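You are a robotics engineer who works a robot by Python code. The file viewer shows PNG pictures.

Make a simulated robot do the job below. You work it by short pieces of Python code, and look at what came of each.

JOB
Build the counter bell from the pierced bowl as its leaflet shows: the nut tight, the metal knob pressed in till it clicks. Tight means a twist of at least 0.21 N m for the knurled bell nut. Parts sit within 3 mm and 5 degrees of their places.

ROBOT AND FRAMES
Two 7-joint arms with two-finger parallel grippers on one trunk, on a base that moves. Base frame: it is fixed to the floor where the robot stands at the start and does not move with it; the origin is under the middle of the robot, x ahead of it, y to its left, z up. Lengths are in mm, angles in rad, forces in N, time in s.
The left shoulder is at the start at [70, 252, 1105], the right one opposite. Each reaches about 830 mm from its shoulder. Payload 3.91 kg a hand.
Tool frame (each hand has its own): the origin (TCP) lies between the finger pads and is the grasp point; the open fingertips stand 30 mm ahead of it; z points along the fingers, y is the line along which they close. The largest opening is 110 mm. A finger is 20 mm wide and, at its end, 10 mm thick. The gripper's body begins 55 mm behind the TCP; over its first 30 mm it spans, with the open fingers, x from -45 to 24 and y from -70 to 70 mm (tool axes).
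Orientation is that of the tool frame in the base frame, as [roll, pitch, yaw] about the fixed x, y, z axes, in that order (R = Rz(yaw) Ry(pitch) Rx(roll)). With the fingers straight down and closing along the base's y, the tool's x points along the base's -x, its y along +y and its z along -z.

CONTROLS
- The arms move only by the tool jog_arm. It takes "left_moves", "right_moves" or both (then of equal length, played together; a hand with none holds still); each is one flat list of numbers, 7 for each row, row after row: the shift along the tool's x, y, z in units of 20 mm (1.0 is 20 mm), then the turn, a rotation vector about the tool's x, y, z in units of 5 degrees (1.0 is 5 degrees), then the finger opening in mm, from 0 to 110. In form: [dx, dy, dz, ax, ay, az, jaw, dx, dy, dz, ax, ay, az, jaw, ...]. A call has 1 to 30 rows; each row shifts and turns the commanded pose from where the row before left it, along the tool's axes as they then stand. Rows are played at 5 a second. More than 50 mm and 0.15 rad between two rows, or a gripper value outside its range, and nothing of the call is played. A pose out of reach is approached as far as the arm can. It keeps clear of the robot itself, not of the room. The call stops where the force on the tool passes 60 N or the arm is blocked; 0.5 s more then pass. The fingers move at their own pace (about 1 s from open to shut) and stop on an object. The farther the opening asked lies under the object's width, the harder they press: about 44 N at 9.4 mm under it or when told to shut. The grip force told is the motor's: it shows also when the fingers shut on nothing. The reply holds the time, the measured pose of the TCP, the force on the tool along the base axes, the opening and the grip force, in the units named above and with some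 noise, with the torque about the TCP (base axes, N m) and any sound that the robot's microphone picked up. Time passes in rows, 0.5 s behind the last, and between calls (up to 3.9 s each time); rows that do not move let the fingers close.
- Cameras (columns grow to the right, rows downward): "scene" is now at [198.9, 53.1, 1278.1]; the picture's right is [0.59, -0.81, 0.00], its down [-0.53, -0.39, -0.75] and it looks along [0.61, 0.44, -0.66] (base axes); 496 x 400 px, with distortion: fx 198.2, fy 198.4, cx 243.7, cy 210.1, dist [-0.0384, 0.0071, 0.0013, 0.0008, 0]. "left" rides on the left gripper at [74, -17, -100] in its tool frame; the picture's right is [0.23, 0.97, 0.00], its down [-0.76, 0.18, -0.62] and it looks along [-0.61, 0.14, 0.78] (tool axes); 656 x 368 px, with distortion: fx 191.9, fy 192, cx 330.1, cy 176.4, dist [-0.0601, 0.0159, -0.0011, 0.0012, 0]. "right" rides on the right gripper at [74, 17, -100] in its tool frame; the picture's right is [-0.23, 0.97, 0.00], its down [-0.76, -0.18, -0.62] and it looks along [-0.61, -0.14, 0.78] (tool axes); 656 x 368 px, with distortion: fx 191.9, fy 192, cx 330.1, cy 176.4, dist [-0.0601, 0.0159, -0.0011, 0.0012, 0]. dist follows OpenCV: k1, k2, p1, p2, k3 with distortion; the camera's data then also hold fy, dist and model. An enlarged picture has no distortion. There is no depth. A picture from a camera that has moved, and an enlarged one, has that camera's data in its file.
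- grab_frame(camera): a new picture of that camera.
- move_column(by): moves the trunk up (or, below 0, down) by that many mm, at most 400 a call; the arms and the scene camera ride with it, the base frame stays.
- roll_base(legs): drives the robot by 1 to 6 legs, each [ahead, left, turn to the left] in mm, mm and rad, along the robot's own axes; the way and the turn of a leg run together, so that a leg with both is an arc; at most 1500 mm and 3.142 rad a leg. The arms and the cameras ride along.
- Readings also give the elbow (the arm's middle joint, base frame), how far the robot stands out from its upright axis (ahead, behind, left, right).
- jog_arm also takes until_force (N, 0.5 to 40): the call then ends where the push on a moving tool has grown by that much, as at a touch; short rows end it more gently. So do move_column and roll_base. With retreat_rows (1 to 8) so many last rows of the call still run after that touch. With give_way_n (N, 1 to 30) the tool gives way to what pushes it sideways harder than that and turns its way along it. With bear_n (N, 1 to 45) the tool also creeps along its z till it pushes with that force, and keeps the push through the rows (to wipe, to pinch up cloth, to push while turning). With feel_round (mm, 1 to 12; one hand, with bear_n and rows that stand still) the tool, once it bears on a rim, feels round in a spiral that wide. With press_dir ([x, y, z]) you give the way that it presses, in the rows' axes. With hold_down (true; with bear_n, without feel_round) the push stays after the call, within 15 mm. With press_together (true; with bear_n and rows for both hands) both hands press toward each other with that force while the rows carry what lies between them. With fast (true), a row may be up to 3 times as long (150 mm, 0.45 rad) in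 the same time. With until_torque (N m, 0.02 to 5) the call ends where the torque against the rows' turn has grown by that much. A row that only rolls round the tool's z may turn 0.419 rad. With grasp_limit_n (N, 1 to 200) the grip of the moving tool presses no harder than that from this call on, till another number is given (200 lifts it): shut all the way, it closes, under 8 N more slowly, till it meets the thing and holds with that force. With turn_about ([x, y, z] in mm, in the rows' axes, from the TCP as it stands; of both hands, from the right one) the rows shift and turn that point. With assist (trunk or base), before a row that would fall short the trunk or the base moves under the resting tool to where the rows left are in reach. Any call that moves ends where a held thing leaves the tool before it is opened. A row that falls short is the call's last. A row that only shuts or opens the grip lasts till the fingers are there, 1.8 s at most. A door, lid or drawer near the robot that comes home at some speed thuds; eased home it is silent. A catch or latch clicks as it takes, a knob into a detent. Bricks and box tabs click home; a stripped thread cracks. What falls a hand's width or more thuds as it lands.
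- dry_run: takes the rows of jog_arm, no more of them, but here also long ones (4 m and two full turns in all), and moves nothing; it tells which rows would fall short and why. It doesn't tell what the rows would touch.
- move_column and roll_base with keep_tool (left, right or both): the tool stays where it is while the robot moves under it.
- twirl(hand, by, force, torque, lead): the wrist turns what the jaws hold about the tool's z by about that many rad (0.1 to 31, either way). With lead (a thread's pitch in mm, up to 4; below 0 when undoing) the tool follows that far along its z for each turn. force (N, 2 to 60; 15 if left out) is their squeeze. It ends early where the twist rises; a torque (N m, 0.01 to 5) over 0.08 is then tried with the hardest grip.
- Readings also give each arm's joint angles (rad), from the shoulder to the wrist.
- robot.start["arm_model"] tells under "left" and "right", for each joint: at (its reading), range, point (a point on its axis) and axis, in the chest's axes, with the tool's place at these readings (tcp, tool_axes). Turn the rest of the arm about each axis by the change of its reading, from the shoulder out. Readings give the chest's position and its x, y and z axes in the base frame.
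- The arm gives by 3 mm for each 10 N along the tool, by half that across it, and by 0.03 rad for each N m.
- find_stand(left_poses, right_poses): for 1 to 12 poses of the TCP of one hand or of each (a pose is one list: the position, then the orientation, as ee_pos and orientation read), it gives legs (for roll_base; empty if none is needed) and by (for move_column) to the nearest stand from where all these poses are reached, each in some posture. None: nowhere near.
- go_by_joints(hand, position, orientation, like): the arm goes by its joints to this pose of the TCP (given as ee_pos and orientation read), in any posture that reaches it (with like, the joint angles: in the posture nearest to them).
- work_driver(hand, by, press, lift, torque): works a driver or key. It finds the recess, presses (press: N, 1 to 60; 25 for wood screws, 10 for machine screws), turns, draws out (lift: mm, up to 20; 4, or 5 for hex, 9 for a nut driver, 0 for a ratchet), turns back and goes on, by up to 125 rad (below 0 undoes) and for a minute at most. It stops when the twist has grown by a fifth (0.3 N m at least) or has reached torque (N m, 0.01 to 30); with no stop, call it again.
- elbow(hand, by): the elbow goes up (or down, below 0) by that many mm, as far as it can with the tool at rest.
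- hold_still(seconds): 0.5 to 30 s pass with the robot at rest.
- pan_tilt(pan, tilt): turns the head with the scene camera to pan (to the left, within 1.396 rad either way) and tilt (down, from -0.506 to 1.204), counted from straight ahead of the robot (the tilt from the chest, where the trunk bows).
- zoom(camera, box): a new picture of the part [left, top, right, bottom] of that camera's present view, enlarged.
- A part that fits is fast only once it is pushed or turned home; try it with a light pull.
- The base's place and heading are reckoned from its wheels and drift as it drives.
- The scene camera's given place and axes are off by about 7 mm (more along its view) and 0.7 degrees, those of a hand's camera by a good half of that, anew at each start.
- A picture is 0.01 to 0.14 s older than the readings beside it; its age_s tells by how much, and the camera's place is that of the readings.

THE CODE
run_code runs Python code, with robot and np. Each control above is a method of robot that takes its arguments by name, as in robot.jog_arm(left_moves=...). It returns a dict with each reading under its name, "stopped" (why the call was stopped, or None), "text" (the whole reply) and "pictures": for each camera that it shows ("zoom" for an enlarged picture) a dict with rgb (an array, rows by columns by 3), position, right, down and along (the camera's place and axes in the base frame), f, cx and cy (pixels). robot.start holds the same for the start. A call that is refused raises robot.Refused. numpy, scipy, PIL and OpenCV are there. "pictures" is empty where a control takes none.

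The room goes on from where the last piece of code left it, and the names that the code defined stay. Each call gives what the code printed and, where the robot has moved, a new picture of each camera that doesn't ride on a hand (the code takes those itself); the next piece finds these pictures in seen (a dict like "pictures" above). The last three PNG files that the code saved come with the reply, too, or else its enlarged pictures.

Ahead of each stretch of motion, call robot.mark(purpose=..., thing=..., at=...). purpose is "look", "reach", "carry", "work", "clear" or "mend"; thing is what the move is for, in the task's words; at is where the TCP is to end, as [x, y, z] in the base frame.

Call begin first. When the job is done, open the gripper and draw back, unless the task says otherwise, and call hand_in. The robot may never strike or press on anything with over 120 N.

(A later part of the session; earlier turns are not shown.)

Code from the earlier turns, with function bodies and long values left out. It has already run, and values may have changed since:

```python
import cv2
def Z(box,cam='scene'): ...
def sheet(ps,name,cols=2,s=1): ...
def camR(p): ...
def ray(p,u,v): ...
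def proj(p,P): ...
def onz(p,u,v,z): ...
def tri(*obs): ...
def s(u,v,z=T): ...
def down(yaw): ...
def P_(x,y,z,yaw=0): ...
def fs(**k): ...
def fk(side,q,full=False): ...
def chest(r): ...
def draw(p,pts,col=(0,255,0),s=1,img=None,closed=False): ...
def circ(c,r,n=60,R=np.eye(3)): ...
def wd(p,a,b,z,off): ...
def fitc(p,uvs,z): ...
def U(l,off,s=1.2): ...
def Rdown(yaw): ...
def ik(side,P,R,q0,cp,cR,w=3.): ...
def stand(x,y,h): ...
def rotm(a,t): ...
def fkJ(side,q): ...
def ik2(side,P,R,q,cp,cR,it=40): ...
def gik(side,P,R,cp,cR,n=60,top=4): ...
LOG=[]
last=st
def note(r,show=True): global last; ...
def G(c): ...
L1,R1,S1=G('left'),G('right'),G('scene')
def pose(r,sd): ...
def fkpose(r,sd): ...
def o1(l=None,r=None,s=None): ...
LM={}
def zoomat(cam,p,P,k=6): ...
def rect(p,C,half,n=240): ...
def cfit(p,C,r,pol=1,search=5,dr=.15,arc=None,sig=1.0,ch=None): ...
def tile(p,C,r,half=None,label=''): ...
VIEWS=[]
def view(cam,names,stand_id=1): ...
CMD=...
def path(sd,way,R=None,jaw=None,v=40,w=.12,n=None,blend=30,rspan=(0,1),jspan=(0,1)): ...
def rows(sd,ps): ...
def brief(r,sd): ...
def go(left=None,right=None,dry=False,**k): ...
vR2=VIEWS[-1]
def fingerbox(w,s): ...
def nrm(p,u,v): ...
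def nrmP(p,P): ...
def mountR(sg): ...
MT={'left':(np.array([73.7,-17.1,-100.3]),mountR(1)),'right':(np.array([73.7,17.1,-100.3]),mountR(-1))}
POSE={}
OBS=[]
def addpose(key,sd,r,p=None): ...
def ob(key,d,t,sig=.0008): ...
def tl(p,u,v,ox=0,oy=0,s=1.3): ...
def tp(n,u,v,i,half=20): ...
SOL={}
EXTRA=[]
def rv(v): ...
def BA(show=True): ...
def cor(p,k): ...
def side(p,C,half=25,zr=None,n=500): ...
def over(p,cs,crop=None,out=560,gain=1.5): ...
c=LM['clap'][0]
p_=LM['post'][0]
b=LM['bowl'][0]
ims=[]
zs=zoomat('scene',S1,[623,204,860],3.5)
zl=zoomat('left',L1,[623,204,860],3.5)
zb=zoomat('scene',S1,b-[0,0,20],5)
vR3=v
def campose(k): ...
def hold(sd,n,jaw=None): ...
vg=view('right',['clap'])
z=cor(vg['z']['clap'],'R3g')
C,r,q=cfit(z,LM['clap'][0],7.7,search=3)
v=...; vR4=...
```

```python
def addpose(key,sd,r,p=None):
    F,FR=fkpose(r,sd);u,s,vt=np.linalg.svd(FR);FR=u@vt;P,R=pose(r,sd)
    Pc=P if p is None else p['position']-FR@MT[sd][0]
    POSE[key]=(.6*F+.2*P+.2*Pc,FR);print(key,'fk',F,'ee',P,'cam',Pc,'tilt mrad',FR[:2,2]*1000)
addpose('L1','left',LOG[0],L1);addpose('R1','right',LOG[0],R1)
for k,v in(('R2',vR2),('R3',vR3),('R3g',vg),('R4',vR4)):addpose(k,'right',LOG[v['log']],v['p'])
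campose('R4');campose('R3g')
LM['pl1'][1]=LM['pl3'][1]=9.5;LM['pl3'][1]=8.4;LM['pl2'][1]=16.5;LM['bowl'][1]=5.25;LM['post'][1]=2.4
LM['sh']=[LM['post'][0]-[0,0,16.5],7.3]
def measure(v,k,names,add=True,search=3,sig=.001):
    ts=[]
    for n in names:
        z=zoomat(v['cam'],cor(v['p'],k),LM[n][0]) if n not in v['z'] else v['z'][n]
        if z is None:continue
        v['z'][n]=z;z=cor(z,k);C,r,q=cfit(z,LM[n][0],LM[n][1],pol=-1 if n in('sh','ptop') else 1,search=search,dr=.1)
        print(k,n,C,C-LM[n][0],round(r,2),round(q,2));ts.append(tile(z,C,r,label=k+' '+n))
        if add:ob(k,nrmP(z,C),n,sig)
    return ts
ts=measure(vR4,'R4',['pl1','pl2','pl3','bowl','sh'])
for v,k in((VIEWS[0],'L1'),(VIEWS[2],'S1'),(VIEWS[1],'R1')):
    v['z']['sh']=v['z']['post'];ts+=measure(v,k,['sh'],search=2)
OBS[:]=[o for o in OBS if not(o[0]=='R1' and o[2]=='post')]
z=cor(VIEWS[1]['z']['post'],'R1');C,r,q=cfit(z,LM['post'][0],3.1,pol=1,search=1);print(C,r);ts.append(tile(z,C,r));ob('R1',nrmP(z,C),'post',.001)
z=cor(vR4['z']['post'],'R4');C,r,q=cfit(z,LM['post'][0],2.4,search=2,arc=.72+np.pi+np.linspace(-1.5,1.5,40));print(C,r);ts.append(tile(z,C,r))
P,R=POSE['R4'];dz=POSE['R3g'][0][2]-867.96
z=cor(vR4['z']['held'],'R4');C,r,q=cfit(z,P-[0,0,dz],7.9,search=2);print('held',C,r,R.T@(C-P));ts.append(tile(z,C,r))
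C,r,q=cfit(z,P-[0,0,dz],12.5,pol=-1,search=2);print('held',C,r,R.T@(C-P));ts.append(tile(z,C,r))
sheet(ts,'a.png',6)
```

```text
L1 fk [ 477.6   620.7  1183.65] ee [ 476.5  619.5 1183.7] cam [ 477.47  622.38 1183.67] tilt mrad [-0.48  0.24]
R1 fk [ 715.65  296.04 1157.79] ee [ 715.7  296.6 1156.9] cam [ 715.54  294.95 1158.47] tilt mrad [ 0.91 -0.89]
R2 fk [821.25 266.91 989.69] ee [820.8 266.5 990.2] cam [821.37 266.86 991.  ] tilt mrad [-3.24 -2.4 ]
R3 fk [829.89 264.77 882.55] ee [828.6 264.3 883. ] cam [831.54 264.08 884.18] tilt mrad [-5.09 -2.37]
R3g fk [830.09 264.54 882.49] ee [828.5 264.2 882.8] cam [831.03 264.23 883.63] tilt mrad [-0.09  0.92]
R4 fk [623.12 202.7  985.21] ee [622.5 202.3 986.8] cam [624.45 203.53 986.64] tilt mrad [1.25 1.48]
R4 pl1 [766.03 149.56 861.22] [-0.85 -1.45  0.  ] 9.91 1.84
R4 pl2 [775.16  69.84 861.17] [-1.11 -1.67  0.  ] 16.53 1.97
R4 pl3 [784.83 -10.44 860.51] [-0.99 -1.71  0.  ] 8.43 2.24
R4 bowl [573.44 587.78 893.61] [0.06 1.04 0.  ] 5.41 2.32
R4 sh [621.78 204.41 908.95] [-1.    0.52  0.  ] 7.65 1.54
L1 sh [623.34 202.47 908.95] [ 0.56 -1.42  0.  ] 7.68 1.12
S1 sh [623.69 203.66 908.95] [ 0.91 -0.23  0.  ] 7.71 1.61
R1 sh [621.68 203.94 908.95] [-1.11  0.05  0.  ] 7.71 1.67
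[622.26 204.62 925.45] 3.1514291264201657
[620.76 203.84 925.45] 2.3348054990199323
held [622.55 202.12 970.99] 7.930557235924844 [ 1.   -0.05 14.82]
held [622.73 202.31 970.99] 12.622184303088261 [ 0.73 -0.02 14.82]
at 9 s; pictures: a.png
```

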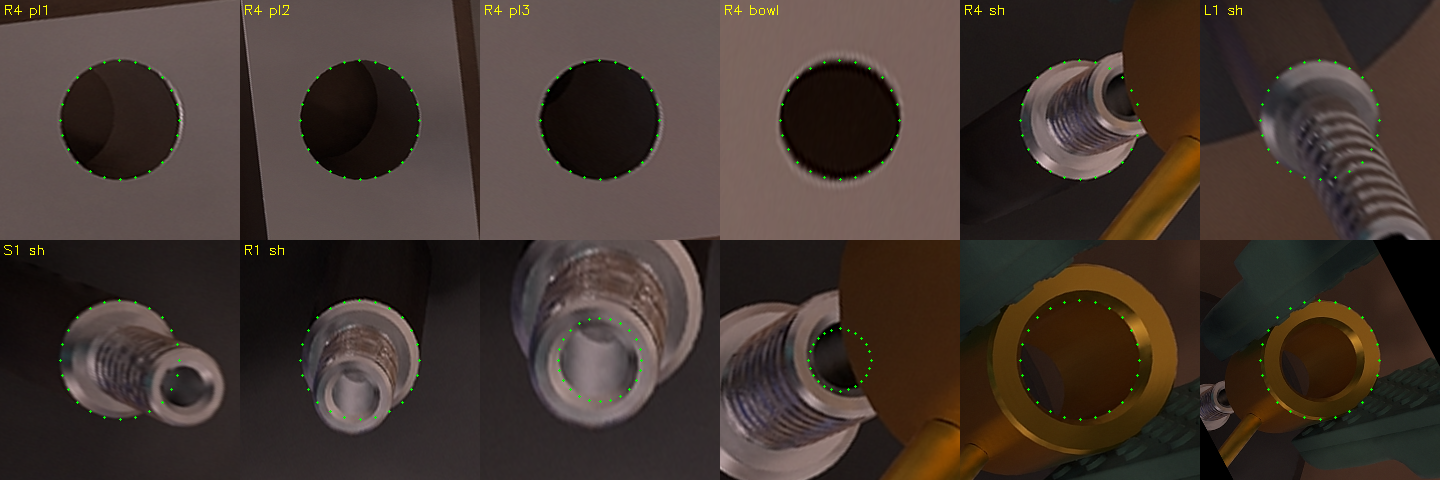

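```python
z=cor(vR4['z']['post'],'R4');ob('R4',nrmP(z,[620.76,203.84,925.45]),'post',.002)
zh=cor(vR4['z']['held'],'R4');dh=nrmP(zh,[622.65,202.2,970.99])
EXTRA[:]=[lambda L,T:(L['sh'][0]-L['post'][0])/.1,lambda L,T:(L['sh'][1]-L['post'][1])/.1]
BA()
def hit(k,d,z):
    P,R=SOL['C'][k];w=R@d;return P+w*(z-P[2])/w[2]
dz=SOL['T']['R3'][0][2]-LM['clap'][0][2];P,R=SOL['T']['R4'];H=hit('R4',dh,P[2]-dz);print('held',H,R.T@(H-P),'delta',LM['sh'][0]-H)
```

```text
cost 29.6 mounts [-0.45  4.52  5.48  1.47 -3.04  2.67] [-3.17  1.29  2.15 -4.23  2.15 -3.75] +- [0.41 0.19 0.66 0.93 1.96 1.21 0.39 0.27 0.68 1.09 1.97 1.35] geom [ 23.1   45.95  25.19 -64.22   0.6    9.72  29.9 ]
  L1 [-0.01 -0.05  0.05 -0.4  -0.31 -0.28] [ 477.35  620.75 1183.71]
  R1 [-0.42  0.    0.28 -0.16  0.33 -0.65] [ 715.22  295.94 1158.03]
  R2 [ 0.13 -0.2  -0.01 -0.   -0.21  0.01] [821.32 266.62 990.04]
  S1 [-8.74 -3.12  2.6   0.48  3.72 -6.83] [ 429.11  287.03 1280.6 ]
  R3 [-0.26 -0.1  -0.17 -0.01  0.02  0.  ] [829.7  264.44 882.8 ]
  R3g [ 0. -0. -0. -0. -0.  0.] [829.96 264.41 882.78]
  R4 [ 0.66  0.38 -0.15  0.31  0.28  1.06] [623.92 203.16 985.66]
  bowl [573.23 586.75 894.  ] +- [0.6  0.57 0.88]
  clap [828.62 264.12 867.77] +- [0.63 0.42 0.99]
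  hammer [807.83 235.78 859.92] +- [0.9  0.49 2.96]
  knob [785.39 411.04 881.81] +- [1.05 1.76 2.45]
  lfBL [839.87 597.95 852.27] +- [3.12 2.3  3.8 ]
  lfBR [888.73 179.53 854.34] +- [2.7  1.26 4.59]
  lfTR [1053.33  190.1  1119.47] +- [11.99  4.55  4.59]
  pl1 [767.09 150.33 860.39] +- [0.79 0.56 1.13]
  pl2 [776.61  70.39 860.07] +- [0.92 0.81 1.29]
  pl3 [786.06  -9.78 859.72] +- [1.09 1.26 1.5 ]
  post [621.85 204.39 925.37] +- [0.52 0.41 0.96]
  ring [796.58 652.47 855.81] +- [0.8  0.73 0.99]
  sc1 [789.21 382.48 853.07] +- [0.75 1.72 2.8 ]
  sh [621.83 204.4  910.65] +- [0.52 0.41 0.99]
  outlier 57 L1 lfTR 3.2
held [623.4  202.6  970.64] [ 0.79 -0.1  15.02] delta [ -1.57   1.8  -59.99]
at 9 s; pictures: none, as the robot has not moved
```

```python
go(right=path('right',[[621.7,205.8,968],[621.7,205.8,950]],v=16,blend=8))
v=view('right',[]);vR5=v;addpose('R5','right',last,v['p']);campose('R5')
ts=measure(v,'R5',['pl1','pl2','pl3','bowl'])
BA(False);P,R=SOL['T']['R5'];HT=np.array([.79,-.1,15.02]);print('tool',P,'sleeve top',P+R@HT,'bottom',P+R@(HT+[0,0,19]),'post',LM['sh'][0])
z=cor(zoomat('right',cor(v['p'],'R5'),LM['sh'][0]-[0,0,10],5),'R5');p_=LM['sh'][0]
sheet([over(z,[(*(P+R@HT),7.9),(p_[0],p_[1],861,7.65),(p_[0],p_[1],890,7.65)],gain=2.2)]+ts[:1]+ts[3:],'a.png',3)
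```

```text
right t 10.0 stop: None 
  ee [621.3 207.  950.3] cmd [621.7 205.8 950. ] fk [620.28 207.19 950.74] rot err mrad [ 3.17 -1.21 -3.4 ] 
  F [0.0, 0.1, 0.2] T [-0.01, -0.04, -0.01] jaw 23.6 36.0 q [2.225, 0.436, -1.59, 2.154, -1.443, 1.532, -1.993] elbow [682.4, -96.0, 1144.6] chest [301.1, 215.4, 1114.6] [-369.0, 145.0]
  > right joints allow a turn about the tool's z of: [5.061, -0.873]
R5 fk [620.28 207.19 950.74] ee [621.3 207.  950.3] cam [621.89 205.4  950.26] tilt mrad [-0.32  2.4 ]
R5 pl1 [767.61 150.58 860.39] [0.51 0.24 0.  ] 9.97 1.87
R5 pl2 [777.12  70.28 860.07] [ 0.51 -0.1   0.  ] 16.59 1.97
R5 pl3 [786.89 -10.26 859.72] [ 0.83 -0.48  0.  ] 8.45 2.15
R5 bowl [572.65 589.95 894.  ] [-0.58  3.19  0.  ] 5.46 2.32
tool [620.95 206.73 950.18] sleeve top [620.42 206.17 935.16] bottom [620.41 206.21 916.16] post [621.77 204.46 910.82]
at 10 s; pictures: scene, a.png
```

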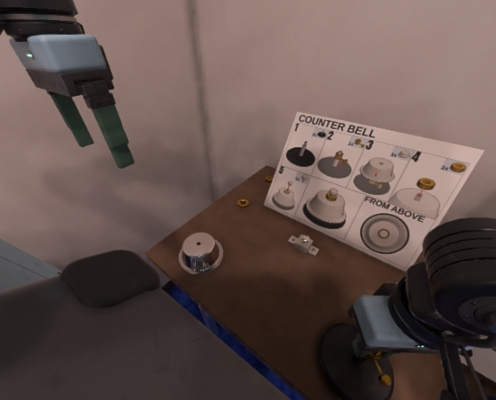

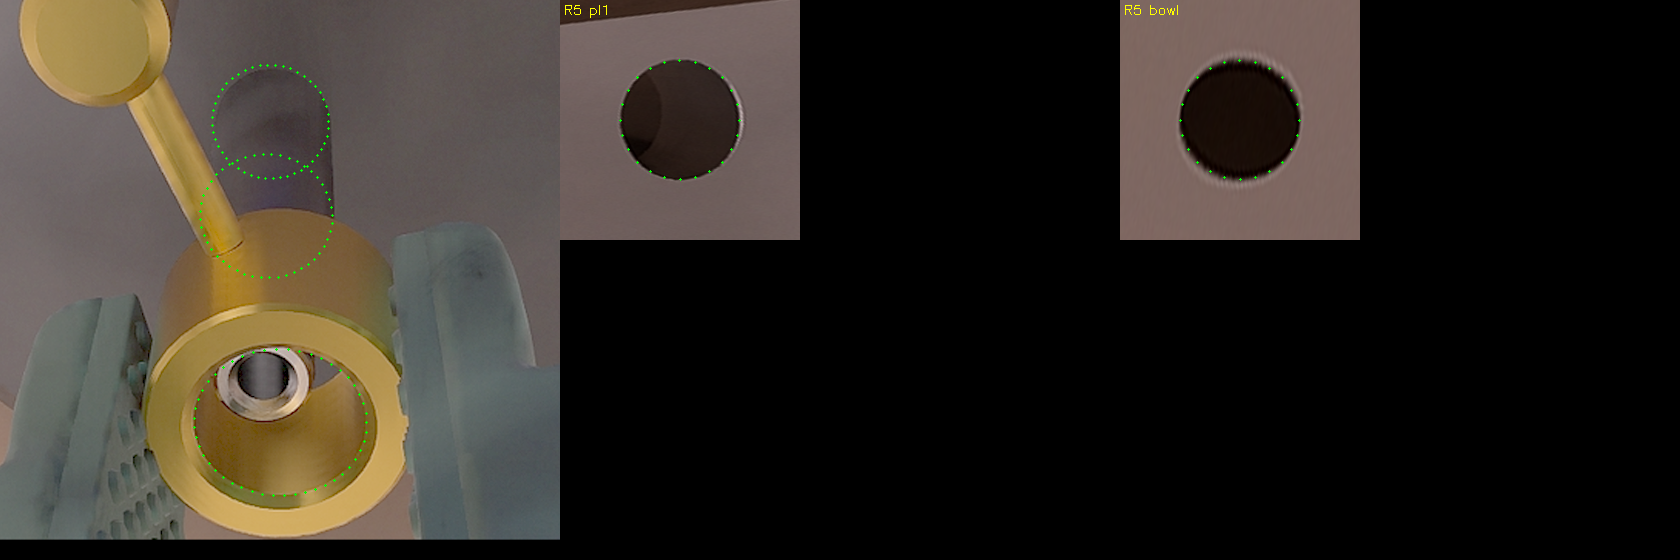

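```python
C,r,q=cfit(z,LM['post'][0],2.5,search=1.5);print(C,r)
go(right=path('right',[[622.7,204.5,947],[622.7,204.5,893]],v=6,blend=1),until_force=6)
v=view('right',[]);addpose('R6','right',last,v['p']);campose('R6');P,R=POSE['R6']
z=cor(zoomat('right',cor(v['p'],'R6'),P-[0,0,15],4),'R6')
sheet([z,zoomat('left',cor(L1,'L1'),[622,204,880],4)],'a.png',2,1.3)
```

```text
[621.64 204.83 925.54] 2.7009049507950325
right t 13.2 stop: stopped in row 13 (right hand): the force on the tool changed by as much as was asked; the commanded pose now lies on the row's line, as far along as the tool got 
  ee [621.8 205.  897.6] cmd [622.7 204.5 893. ] fk [621.78 205.32 897.7 ] rot err mrad [ 1.86  0.3  -3.41] 
  F [-0.2, -0.1, 0.5] T [-0.02, 0.02, -0.01] jaw 23.6 36.9 q [2.128, 0.438, -1.67, 2.159, -1.583, 1.48, -1.986] elbow [685.9, -96.7, 1113.8] chest [301.0, 215.4, 1114.6] [-369.0, 146.0]
  > right joints allow a turn about the tool's z of: [4.887, -0.873]
  > stopped in row 13 (right hand): the force on the tool changed by as much as was asked; the commanded pose now lies on the row's line, as far along as the tool got
R6 fk [621.78 205.32 897.7 ] ee [621.8 205.  897.6] cam [623.34 204.9  897.62] tilt mrad [-0.54  1.7 ]
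at 13 s; pictures: scene, a.png
```

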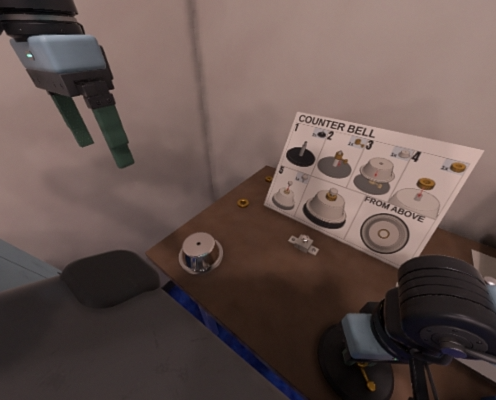

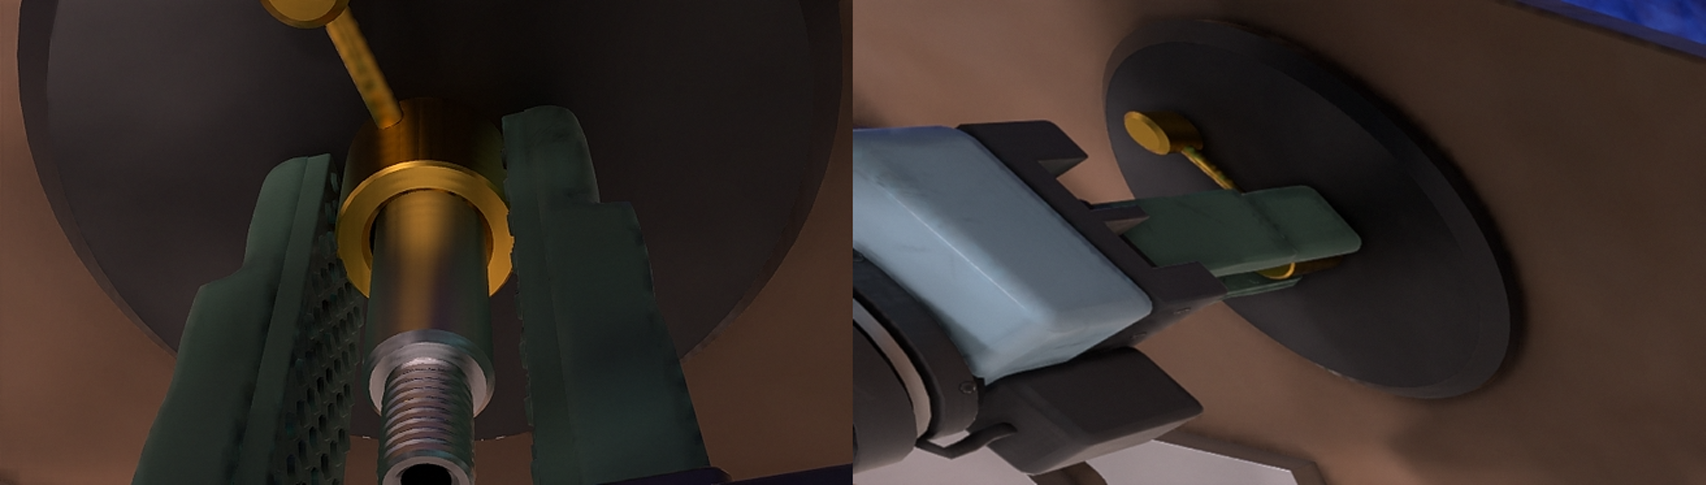

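```python
CMD['right'][0]=np.array([622.7,204.5,897.5])
park=[660,-25,958]
pp=hold('right',1,50);j=CMD['right'][2];CMD['right'][2]=50
pp+=path('right',[[622.7,204.5,990],[650,40,990],park],Rdown(.35),50,v=38,blend=25,rspan=(.3,1));CMD['right'][2]=j
go(right=pp,dry=True)
robot.mark(purpose='clear',thing='clapper',at=park)
go(right=pp)
v=view('right',[]);vR7=v;addpose('R7','right',last,v['p']);campose('R7')
ts=measure(v,'R7',['pl1','pl2','post','sh'],add=False)
z=zoomat('right',cor(v['p'],'R7'),[622,204,890],3.5)
sheet([v['p'],z],'a.png',2,1.3);sheet(ts,'b.png',4)
W=lambda x,y,z,yaw,j=110:(np.array([x,y,z],float),Rdown(yaw),j)
go(left=[W(573,587,1000,-.2),W(573,587,905,-.2),W(573,587,1010,-.2),W(622,204,1010,-1.0),W(622,204,925,-1.0)],dry=True)
```

```text
every row is in reach
right t 16.5 stop: None 
  ee [659.2 -26.3 957.2] cmd [660. -25. 958.] fk [658.77 -25.33 958.01] rot err mrad [ 5.68 -2.19 -2.4 ] 
  F [-0.2, 0.7, 0.9] T [-0.01, -0.01, 0.01] jaw 50.3 0.1 q [2.21, 1.23, -1.55, 2.344, -1.445, 1.635, -2.218] elbow [540.4, -308.8, 1120.9] chest [301.1, 215.4, 1114.6] [-369.0, 146.0]
  > right joints allow a turn about the tool's z of: [5.236, -0.698]
R7 fk [658.77 -25.33 958.01] ee [659.2 -26.3 957.2] cam [660.8  -26.24 956.56] tilt mrad [2.88 4.94]
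R7 pl1 [763.51 149.96 860.67] [-3.38 -0.49  0.  ] 9.28 0.27
R7 pl2 [778.27  72.26 860.32] [1.85 1.76 0.  ] 16.49 0.29
R7 post [618.7  203.78 925.54] [-3.09 -0.67  0.  ] 2.23 0.74
R7 sh [621.51 206.65 910.82] [-0.26  2.19  0.  ] 7.61 1.3
left hand would fall short: row 4, 5 (row 4: joint 2 at its end (1 is at the shoulder); short by 162.0 mm and 0.332 rad; another posture of the arm reaches the last pose; with assist the robot looks for a place from which the rows are in reach)
at 17 s; pictures: scene, a.png, b.png
```

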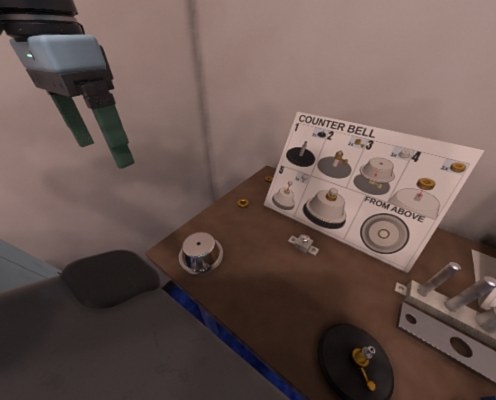

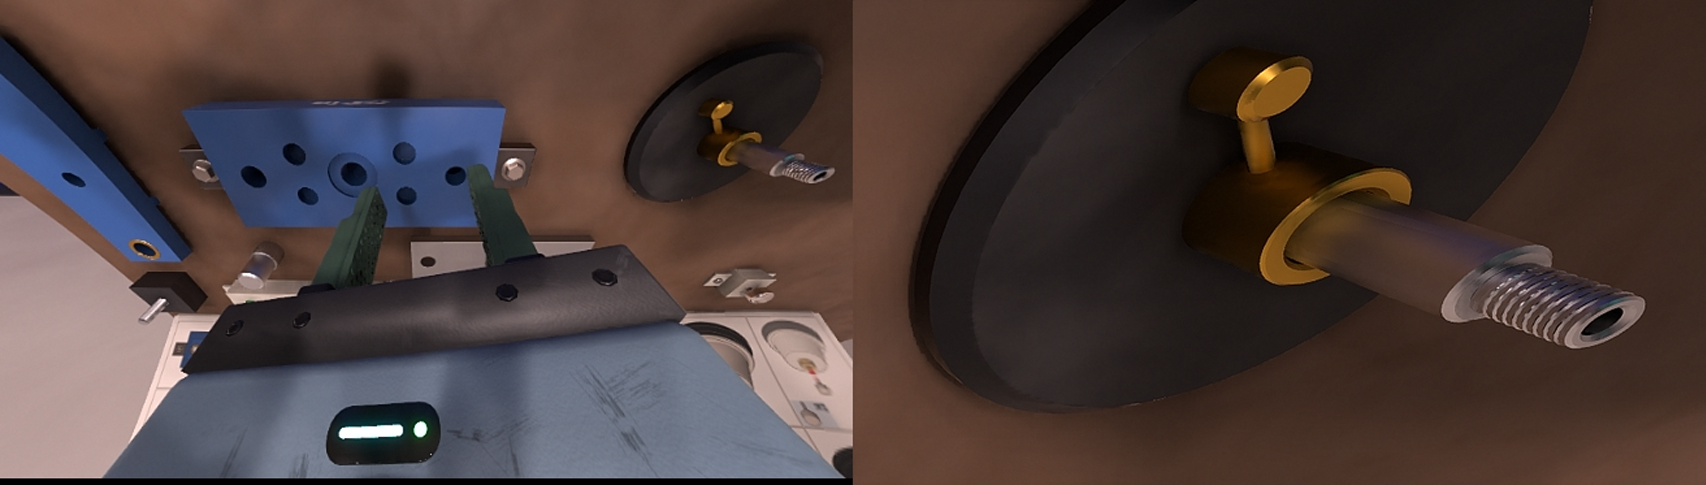

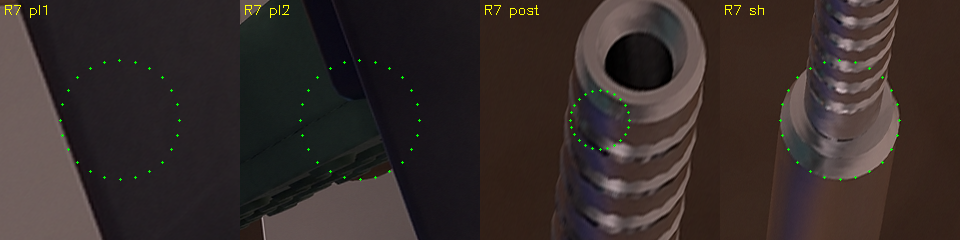

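```python
z=cor(vR7['z']['post'],'R7');C,r,q=cfit(z,[621.6,208.2,925.54],2.5,search=1);print(C,r);ob('R7',nrmP(z,C),'post',.001)
c_,R_=chest(last)
q=np.array([2.0,1.1,-1.45,2.25,-1.45,1.6,2.6])
for t in((573,587,1015,-1.7),(573,587,908,-1.7),(573,587,1010,-1.7),(610,400,1010,-2.0),(622,204,1010,-2.3),(622,204,925,-2.3)):
    q,e,el=ik2('left',np.array(t[:3],float),Rdown(t[3]),q,c_,R_);print(t,q,round(e,1),el)
    if t[2]==1015:qb=q.copy()
q0=np.array(last['left_joint angles'])
for t in np.linspace(0,1,7):
    P,R,J,pts=fkJ('left',q0+(qb-q0)*t);print(c_+R_@P,(R_@R)[:,2],c_+R_@pts[3])
```

```text
[621.7  208.11 925.54] 2.413400885321227
(573, 587, 1015, -1.7) [ 2.19  1.27 -1.33  2.25 -1.33  1.81  2.3 ] 0.0 [ 356.45  791.82 1124.68]
(573, 587, 908, -1.7) [ 1.97  1.31 -1.47  2.3  -1.6   1.58  2.28] 0.0 [ 344.75  794.82 1095.12]
(573, 587, 1010, -1.7) [ 2.17  1.27 -1.33  2.25 -1.34  1.8   2.3 ] 0.0 [ 355.65  792.12 1122.67]
(610, 400, 1010, -2.0) [ 2.19  0.67 -1.36  2.18 -1.35  1.75  2.53] 0.0 [ 525.92  690.69 1139.12]
(622, 204, 1010, -2.3) [ 2.22  0.06 -1.4   1.81 -1.4   1.71  2.46] 0.0 [ 607.95  508.75 1153.2 ]
(622, 204, 925, -2.3) [ 2.09  0.07 -1.54  1.86 -1.56  1.6   2.47] 0.2 [ 611.01  512.48 1106.69]
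[ 476.36  620.53 1185.04] [ 0.  0. -1.] [ 234.52  765.25 1248.75]
[ 476.01  650.48 1150.99] [ 0.03 -0.07 -1.  ] [ 218.03  779.57 1205.85]
[ 485.75  661.95 1112.58] [ 0.04 -0.14 -0.99] [ 221.48  790.87 1163.49]
[ 505.08  655.54 1076.67] [ 0.03 -0.18 -0.98] [ 242.85  798.33 1129.31]
[ 529.5   635.66 1048.02] [ 0.02 -0.18 -0.98] [ 277.2   801.26 1109.47]
[ 553.4   609.77 1027.85] [ 0.   -0.12 -0.99] [ 317.63  799.16 1107.69]
[ 572.95  587.02 1015.  ] [ 0.  0. -1.] [ 356.45  791.82 1124.68]
at 17 s; pictures: none, as the robot has not moved
```

```python
robot.mark(purpose='reach',thing='pierced bowl',at=[573,587,908])
r=note(robot.go_by_joints(hand='left',position=[573.,587.,1000.],orientation=[float(x) for x in down(-1.7)],like=[float(x) for x in qb]),False)
CMD['left']=[np.array([573,587,1000.]),Rdown(-1.7),110.];brief(r,'left');print(r['stands out'])
v=view('left',[]);vL2=v;addpose('L2','left',last,v['p']);campose('L2')
ts=measure(v,'L2',['bowl','ring'],search=4)
sheet([v['p']],'a.png',1,2);sheet(ts,'b.png',4)
```

```text
left t 23.0 stop: None 
  ee [ 572.8  587.3 1000.2] cmd [ 573.  587. 1000.] fk [ 572.78  586.91 1000.62] rot err mrad [-0.66  2.7  -0.59] 
  F [0.1, 0.1, -0.2] T [-0.01, -0.01, 0.0] jaw 110.0 0.1 q [2.086, 1.274, -1.267, 2.26, -1.372, 1.805, 2.297] elbow [352.8, 791.9, 1113.0] chest [300.9, 215.5, 1114.5] [-369.0, 146.0]
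[448.0, 301.0, 632.0, 620.0]
L2 fk [ 572.78  586.91 1000.62] ee [ 572.8  587.3 1000.2] cam [ 574.33  588.07 1000.01] tilt mrad [-1.19 -0.28]
L2 bowl [572.04 585.99 894.39] [-1.01 -0.63  0.  ] 5.39 1.65
L2 ring [795.68 651.92 855.74] [-0.9  -0.47  0.  ] 10.54 1.55
at 23 s; pictures: scene, a.png, b.png
```

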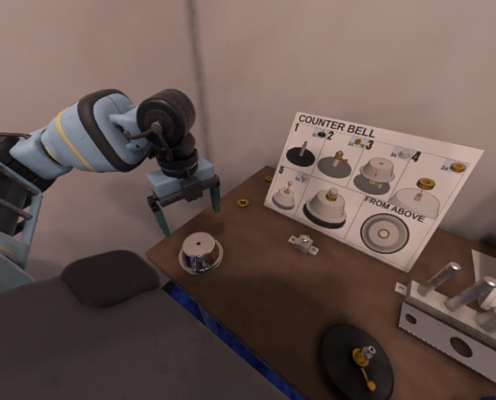

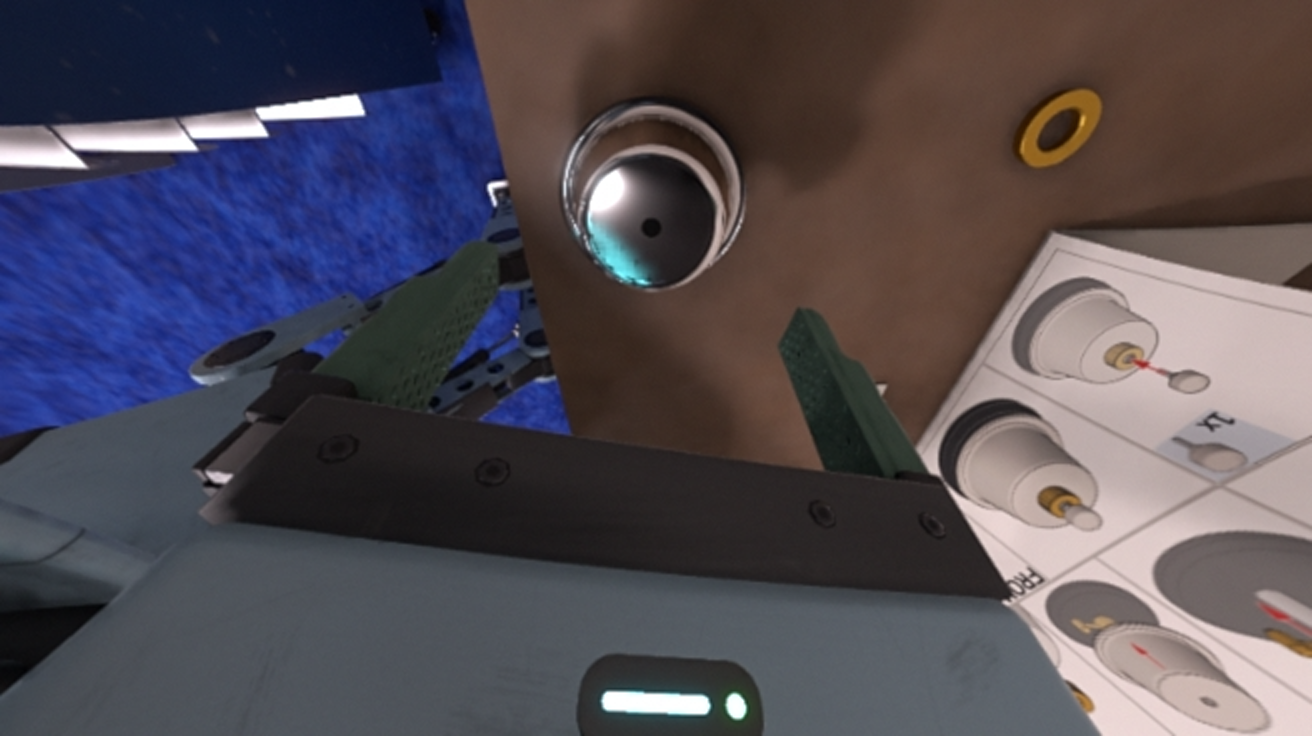

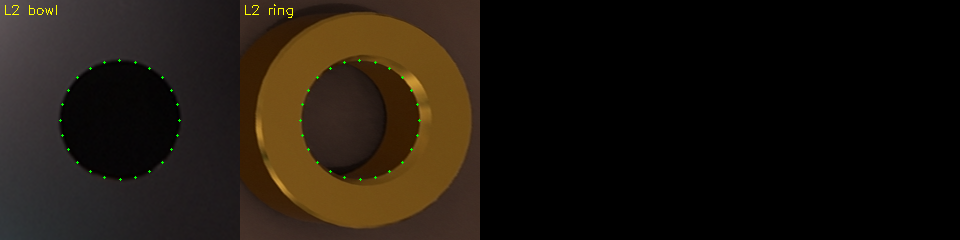

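```python
BA();p2=cor(vL2['p'],'L2')
zf=cor(Z([150,60,310,220],'left'),'L2');zb=cor(Z([270,40,385,155],'left'),'L2');b=LM['bowl'][0]
sheet([np.clip(zf['rgb']*1.8,0,255).astype(np.uint8)],'a.png',1,2.2);print(zf['rgb'].shape)
sheet([over(zb,[(b[0],b[1],894.4,36),(b[0],b[1],891,40),(b[0],b[1],853,50),(b[0],b[1],851,58.5)],out=800)],'b.png',1)
print('foot',onz(p2,495/2,185/2,0),onz(p2,520/2,335/2,0),'table edge',onz(p2,467/2,0,849),onz(p2,570/2,430/2,849),'leaflet BL',onz(p2,1054/2,231/2,851),'stand',onz(p2,1312/2,224/2,849))
```

```text
cost 33.3 mounts [-0.49  4.49  5.32  1.56 -2.04  2.51] [-3.24  1.36  1.99 -3.94  3.3  -3.61] +- [0.38 0.18 0.58 0.92 1.64 1.15 0.36 0.25 0.6  1.01 1.66 1.1 ] geom [ 22.98  46.04  25.24 -64.27   0.64   9.73  29.91]
  L1 [-0.05 -0.18  0.24 -1.01 -0.31 -0.15] [ 477.31  620.61 1183.9 ]
  R1 [-0.53  0.03  0.37 -0.14  0.32 -0.8 ] [ 715.11  295.96 1158.12]
  R2 [-0.08 -0.15  0.06  0.17 -0.03  0.13] [821.1  266.67 990.11]
  S1 [-8.53 -2.9   3.06 -0.33  4.73 -6.54] [ 429.32  287.25 1281.06]
  R3 [-0.43 -0.05 -0.24 -0.    0.03 -0.  ] [829.53 264.49 882.72]
  R3g [-0.  0.  0. -0.  0. -0.] [829.96 264.41 882.78]
  R4 [0.44 0.69 0.28 0.51 0.23 1.48] [623.7  203.48 986.09]
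  R5 [ 0.07  0.03 -0.2  -0.15 -0.   -0.03] [620.88 206.83 950.36]
  R6 [ 0.  0. -0.  0. -0.  0.] [622.09 205.17 897.66]
  R7 [ 0.16 -0.25 -0.44 -0.6  -0.12 -0.15] [659.42 -25.96 957.11]
  L2 [ 0.44  0.01 -0.08 -0.02 -0.14  0.01] [ 573.54  587.23 1000.34]
  bowl [572.59 586.29 894.73] +- [0.41 0.4  0.68]
  clap [828.13 264.02 868.18] +- [0.54 0.38 0.9 ]
  hammer [807.4  235.71 860.3 ] +- [0.86 0.46 2.94]
  knob [785.01 410.96 881.92] +- [1.   1.74 2.42]
  lfBL [839.29 597.64 852.42] +- [3.1  2.28 3.78]
  lfBR [888.15 179.54 854.85] +- [2.66 1.23 4.55]
  lfTR [1052.47  190.53 1119.66] +- [11.93  4.52  4.56]
  pl1 [766.29 150.59 861.39] +- [0.65 0.47 0.89]
  pl2 [775.77  70.81 861.14] +- [0.79 0.67 1.01]
  pl3 [785.06  -8.96 861.1 ] +- [0.94 1.04 1.16]
  post [621.33 204.58 926.64] +- [0.4  0.36 0.72]
  ring [796.15 652.19 855.85] +- [0.65 0.53 0.83]
  sc1 [788.82 382.4  853.19] +- [0.68 1.71 2.78]
  sh [621.33 204.58 911.66] +- [0.41 0.36 0.8 ]
  outlier 57 L1 lfTR 3.1
(373, 656, 3)
foot [141.03 332.42   0.  ] [ 146.34 -180.1     0.  ] table edge [473.59 675.06 849.  ] [509.28 359.06 849.  ] leaflet BL [842.42 596.87 851.  ] stand [1005.59  614.37  849.  ]
at 23 s; pictures: a.png, b.png
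```

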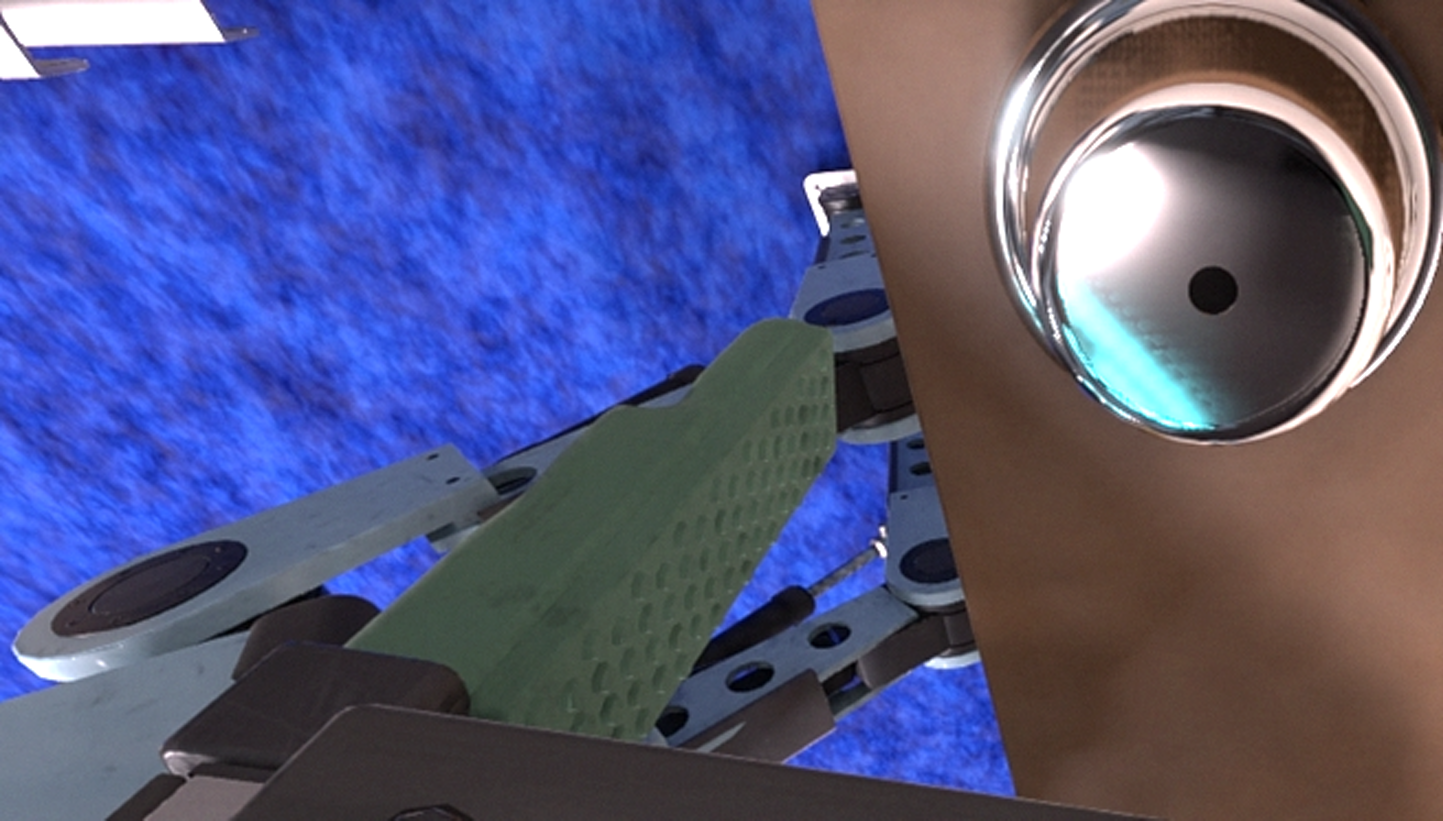

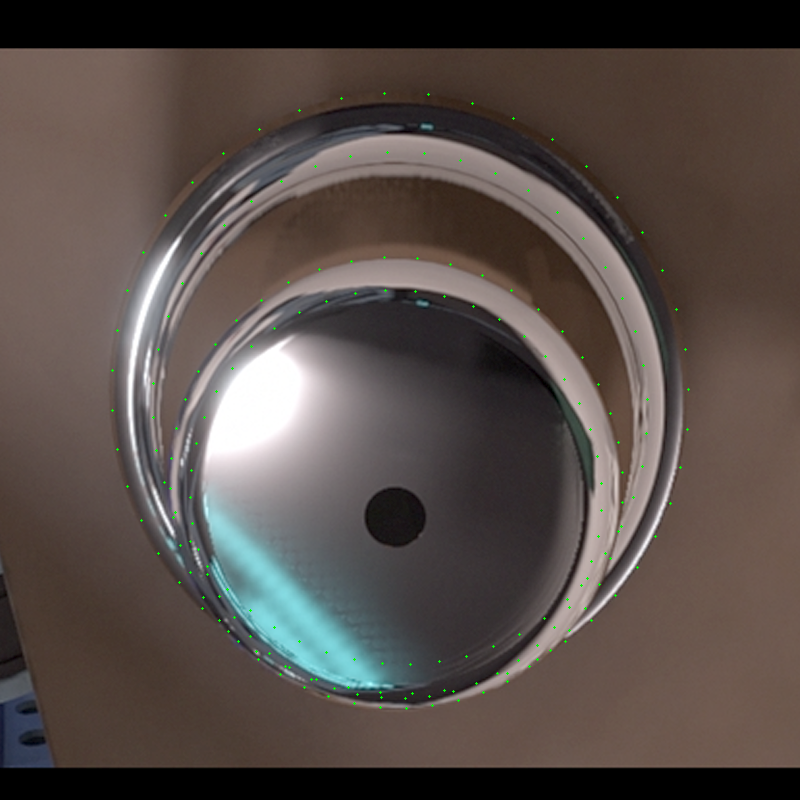

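```python
go(left=path('left',[[572.3,586.1,950],[572.3,586.1,908.5]],v=26))
v=view('left',[]);vL3=v;addpose('L3','left',last,v['p']);campose('L3')
ts=measure(v,'L3',['bowl','ring'],search=4)
d=LM['bowl'][0]-POSE['L3'][0];print(d)
sheet([v['p']]+ts,'a.png',3,1)
```

```text
left t 24.4 stop: None 
  ee [572.1 585.7 908.1] cmd [572.3 586.1 908.5] fk [571.21 586.21 908.93] rot err mrad [-0.66  2.7  -1.59] 
  F [-0.4, -0.3, 0.7] T [-0.03, -0.02, 0.0] jaw 110.0 0.1 q [1.878, 1.309, -1.363, 2.306, -1.602, 1.613, 2.278] elbow [343.5, 796.6, 1085.7] chest [301.0, 215.4, 1114.5] [-369.0, 146.0]
  > left joints allow a turn about the tool's z of: [5.236, -0.698]
L3 fk [571.21 586.21 908.93] ee [572.1 585.7 908.1] cam [572.66 587.85 908.79] tilt mrad [-2.83 -1.46]
L3 bowl [572.33 586.48 894.73] [-0.25  0.2   0.  ] 5.37 1.57
L3 ring [797.46 652.11 855.85] [ 1.31 -0.08  0.  ] 10.45 1.14
[  0.91  -0.15 -14.  ]
at 24 s; pictures: scene, a.png
```

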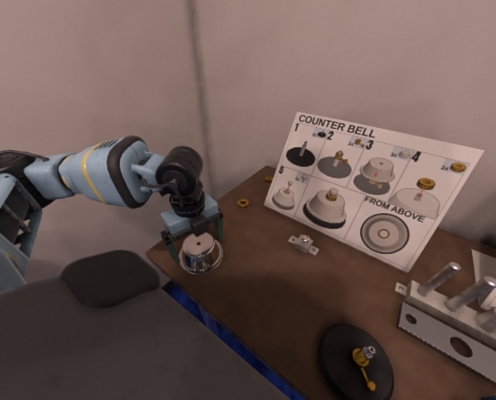

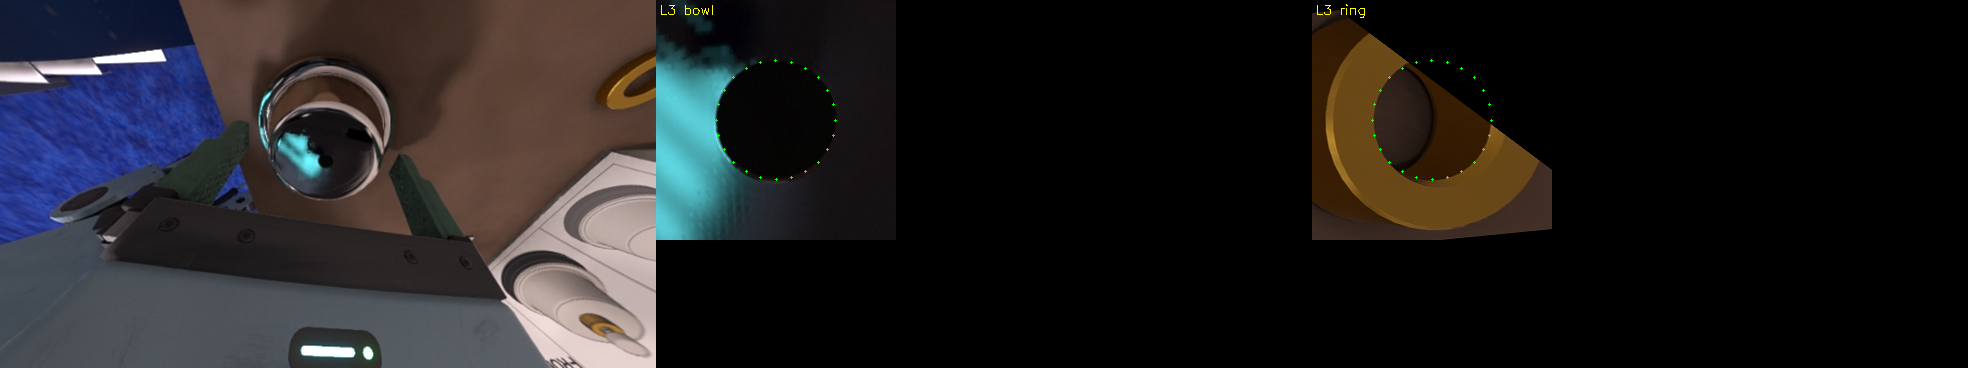

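```python
OBS.pop()
go(left=hold('left',1,0),grasp_limit_n=25)
vg=view('left',[]);addpose('L3g','left',last,vg['p']);campose('L3g');ts=measure(vg,'L3g',['bowl'],add=False);zg=Z([250,45,400,205],'left')
if 80<last['left_grip_width']<92:
    robot.mark(purpose='carry',thing='pierced bowl',at=[621.3,204.6,927])
    go(left=path('left',[[572.3,586.1,985],[595,420,1004],[621.3,204.6,1004]],Rdown(-2.3),v=32,blend=50,rspan=(.15,1)))
    v=view('left',[]);vL4=v;addpose('L4','left',last,v['p']);campose('L4');zg2=Z([250,45,400,205],'left')
    R8=G('right')
    sheet([v['p'],R8,zg,zg2],'a.png',2,1.3)
```

```text
left t 26.0 stop: None 
  ee [571.8 586.  910. ] cmd [572.3 586.1 908.5] fk [571.5  586.09 910.27] rot err mrad [-0.66  2.7  -1.59] 
  F [0.6, 0.7, 2.3] T [0.01, 0.02, -0.03] jaw 85.1 25.8 q [1.88, 1.309, -1.361, 2.306, -1.6, 1.614, 2.278] elbow [347.0, 796.4, 1087.6] chest [300.9, 215.3, 1114.6] [-369.0, 146.0]
  > left_mean force: [-0.12, -0.1, 0.36]
  > right_mean force: [0.15, -0.11, -0.02]
  > left joints allow a turn about the tool's z of: [5.236, -0.698]
L3g fk [571.5  586.09 910.27] ee [571.8 586.  910. ] cam [572.15 586.92 909.63] tilt mrad [-0.89 -1.78]
L3g bowl [571.56 585.92 894.73] [-1.03 -0.36  0.  ] 5.41 1.64
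left t 30.1 stop: None 
  ee [ 621.7  205.2 1003.8] cmd [ 621.3  204.6 1004. ] fk [ 620.31  205.71 1003.5 ] rot err mrad [ 3.3  -0.81  2.41] 
  F [-0.6, -0.3, -0.7] T [0.0, -0.02, -0.03] jaw 82.4 26.1 q [2.225, 0.066, -1.422, 1.826, -1.398, 1.691, 2.473] elbow [609.0, 510.5, 1150.7] chest [301.4, 216.3, 1112.1] [-369.0, 146.0]
  > left joints allow a turn about the tool's z of: [5.411, -0.524]
L4 fk [ 620.31  205.71 1003.5 ] ee [ 621.7  205.2 1003.8] cam [ 620.08  205.68 1004.09] tilt mrad [1.71 3.77]
at 30 s; pictures: scene, a.png
```

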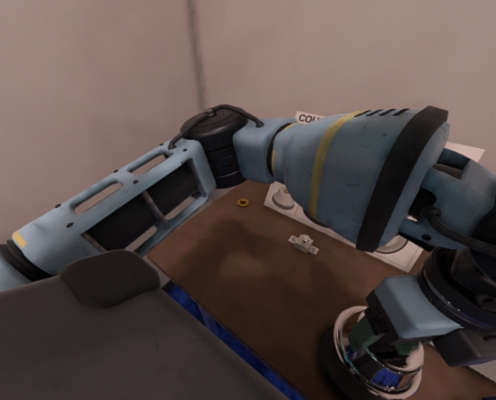

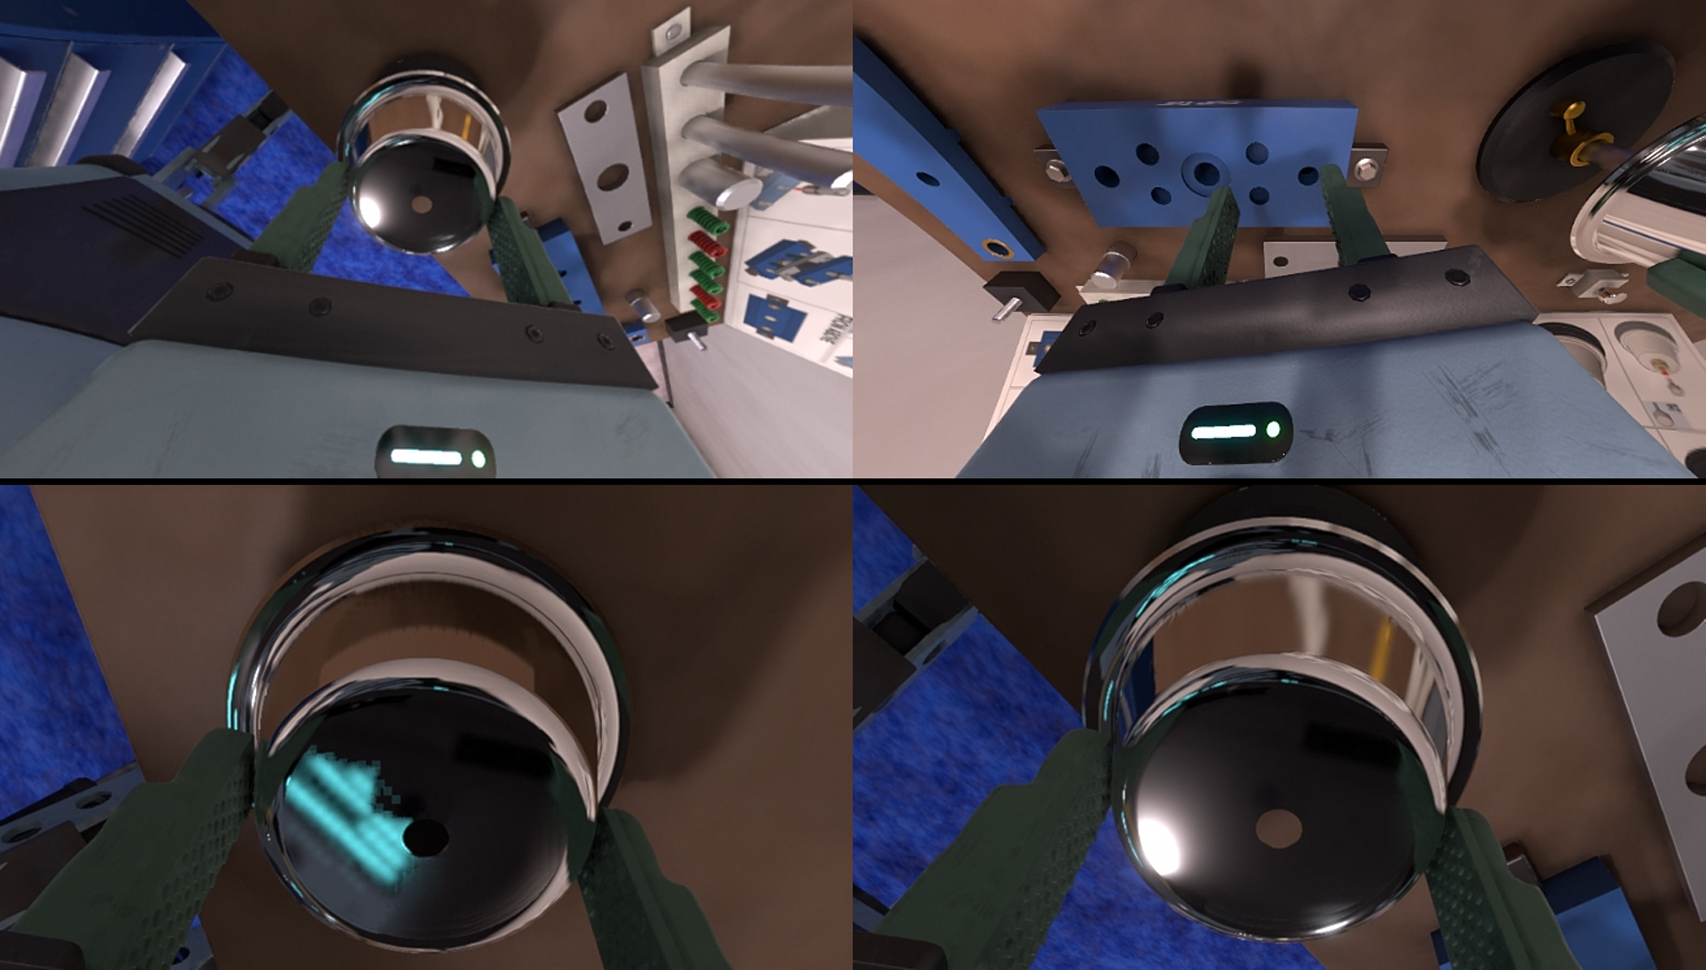

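```python
LM['pl1'][1]=9.9
ts=measure(vL4,'L4',['pl1','pl2','pl3'],search=4);BA(False)
P,R=SOL['T']['L4'];print('tool',P,'post',LM['post'][0])
z=cor(zoomat('left',cor(vL4['p'],'L4'),P-[0,0,19]),'L4');C,r,q=cfit(z,P-[0,0,19.5],5.4,pol=-1,search=3);print('hole',C,r,q,R.T@(C-P));ts.append(tile(z,C,r))
d=LM['post'][0]-P;print(d)
if np.abs(d[:2]).max()<3:
    x,y=CMD['left'][0][:2]+.5*d[:2]
    go(left=path('left',[[x,y,985],[x,y,954]],v=16,blend=5))
    v=view('left',[]);vL5=v;addpose('L5','left',last,v['p']);campose('L5');ts+=measure(v,'L5',['pl1','pl2','pl3'],search=4)
    vR9=view('right',[]);addpose('R9','right',last,vR9['p']);campose('R9');BA(False)
    P,R=SOL['T']['L5'];print('tool',P,'post',LM['post'][0])
    zL=cor(zoomat('left',cor(v['p'],'L5'),P-[0,0,20]),'L5');zR=cor(zoomat('right',cor(vR9['p'],'R9'),LM['post'][0]),'R9')
    sheet([zL,zR],'b.png',2,1.3)
sheet(ts,'a.png',7)
```

```text
L4 pl1 [765.9  150.49 861.39] [-0.39 -0.11  0.  ] 9.91 1.99
L4 pl2 [775.13  70.71 861.14] [-0.64 -0.1   0.  ] 16.5 1.78
L4 pl3 [784.31  -8.97 861.1 ] [-0.75 -0.    0.  ] 8.32 1.9
tool [ 620.69  205.64 1003.72] post [621.2  204.57 926.74]
hole [620.4  205.43 984.22] 5.538693887735639 1.3964333219478635 [-0.42 -0.06 19.5 ]
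[  0.51  -1.07 -76.98]
left t 31.5 stop: None 
  ee [623.1 204.8 954.4] cmd [621.56 204.07 954.  ] fk [622.08 205.76 953.42] rot err mrad [ 3.3  -0.81  3.41] 
  F [0.0, 0.1, 0.0] T [-0.02, 0.01, 0.01] jaw 82.4 26.7 q [2.149, 0.072, -1.503, 1.852, -1.492, 1.627, 2.478] elbow [612.2, 511.1, 1125.1] chest [301.4, 216.3, 1112.1] [-369.0, 146.0]
  > left joints allow a turn about the tool's z of: [5.411, -0.524]
L5 fk [622.08 205.76 953.42] ee [623.1 204.8 954.4] cam [621.6  204.27 953.19] tilt mrad [1.12 4.09]
L5 pl1 [765.92 152.04 861.42] [-0.28  1.49  0.  ] 9.88 1.95
L5 pl2 [775.14  72.68 861.3 ] [-0.4   1.85  0.  ] 16.41 1.82
L5 pl3 [784.32  -6.61 861.3 ] [-0.45  2.29  0.  ] 8.28 1.9
R9 fk [658.05 -24.33 956.78] ee [658.8 -26.2 957.3] cam [660.25 -25.98 956.56] tilt mrad [1.54 4.34]
tool [622.18 204.72 953.99] post [621.27 204.71 926.56]
at 32 s; pictures: scene, b.png, a.png
```

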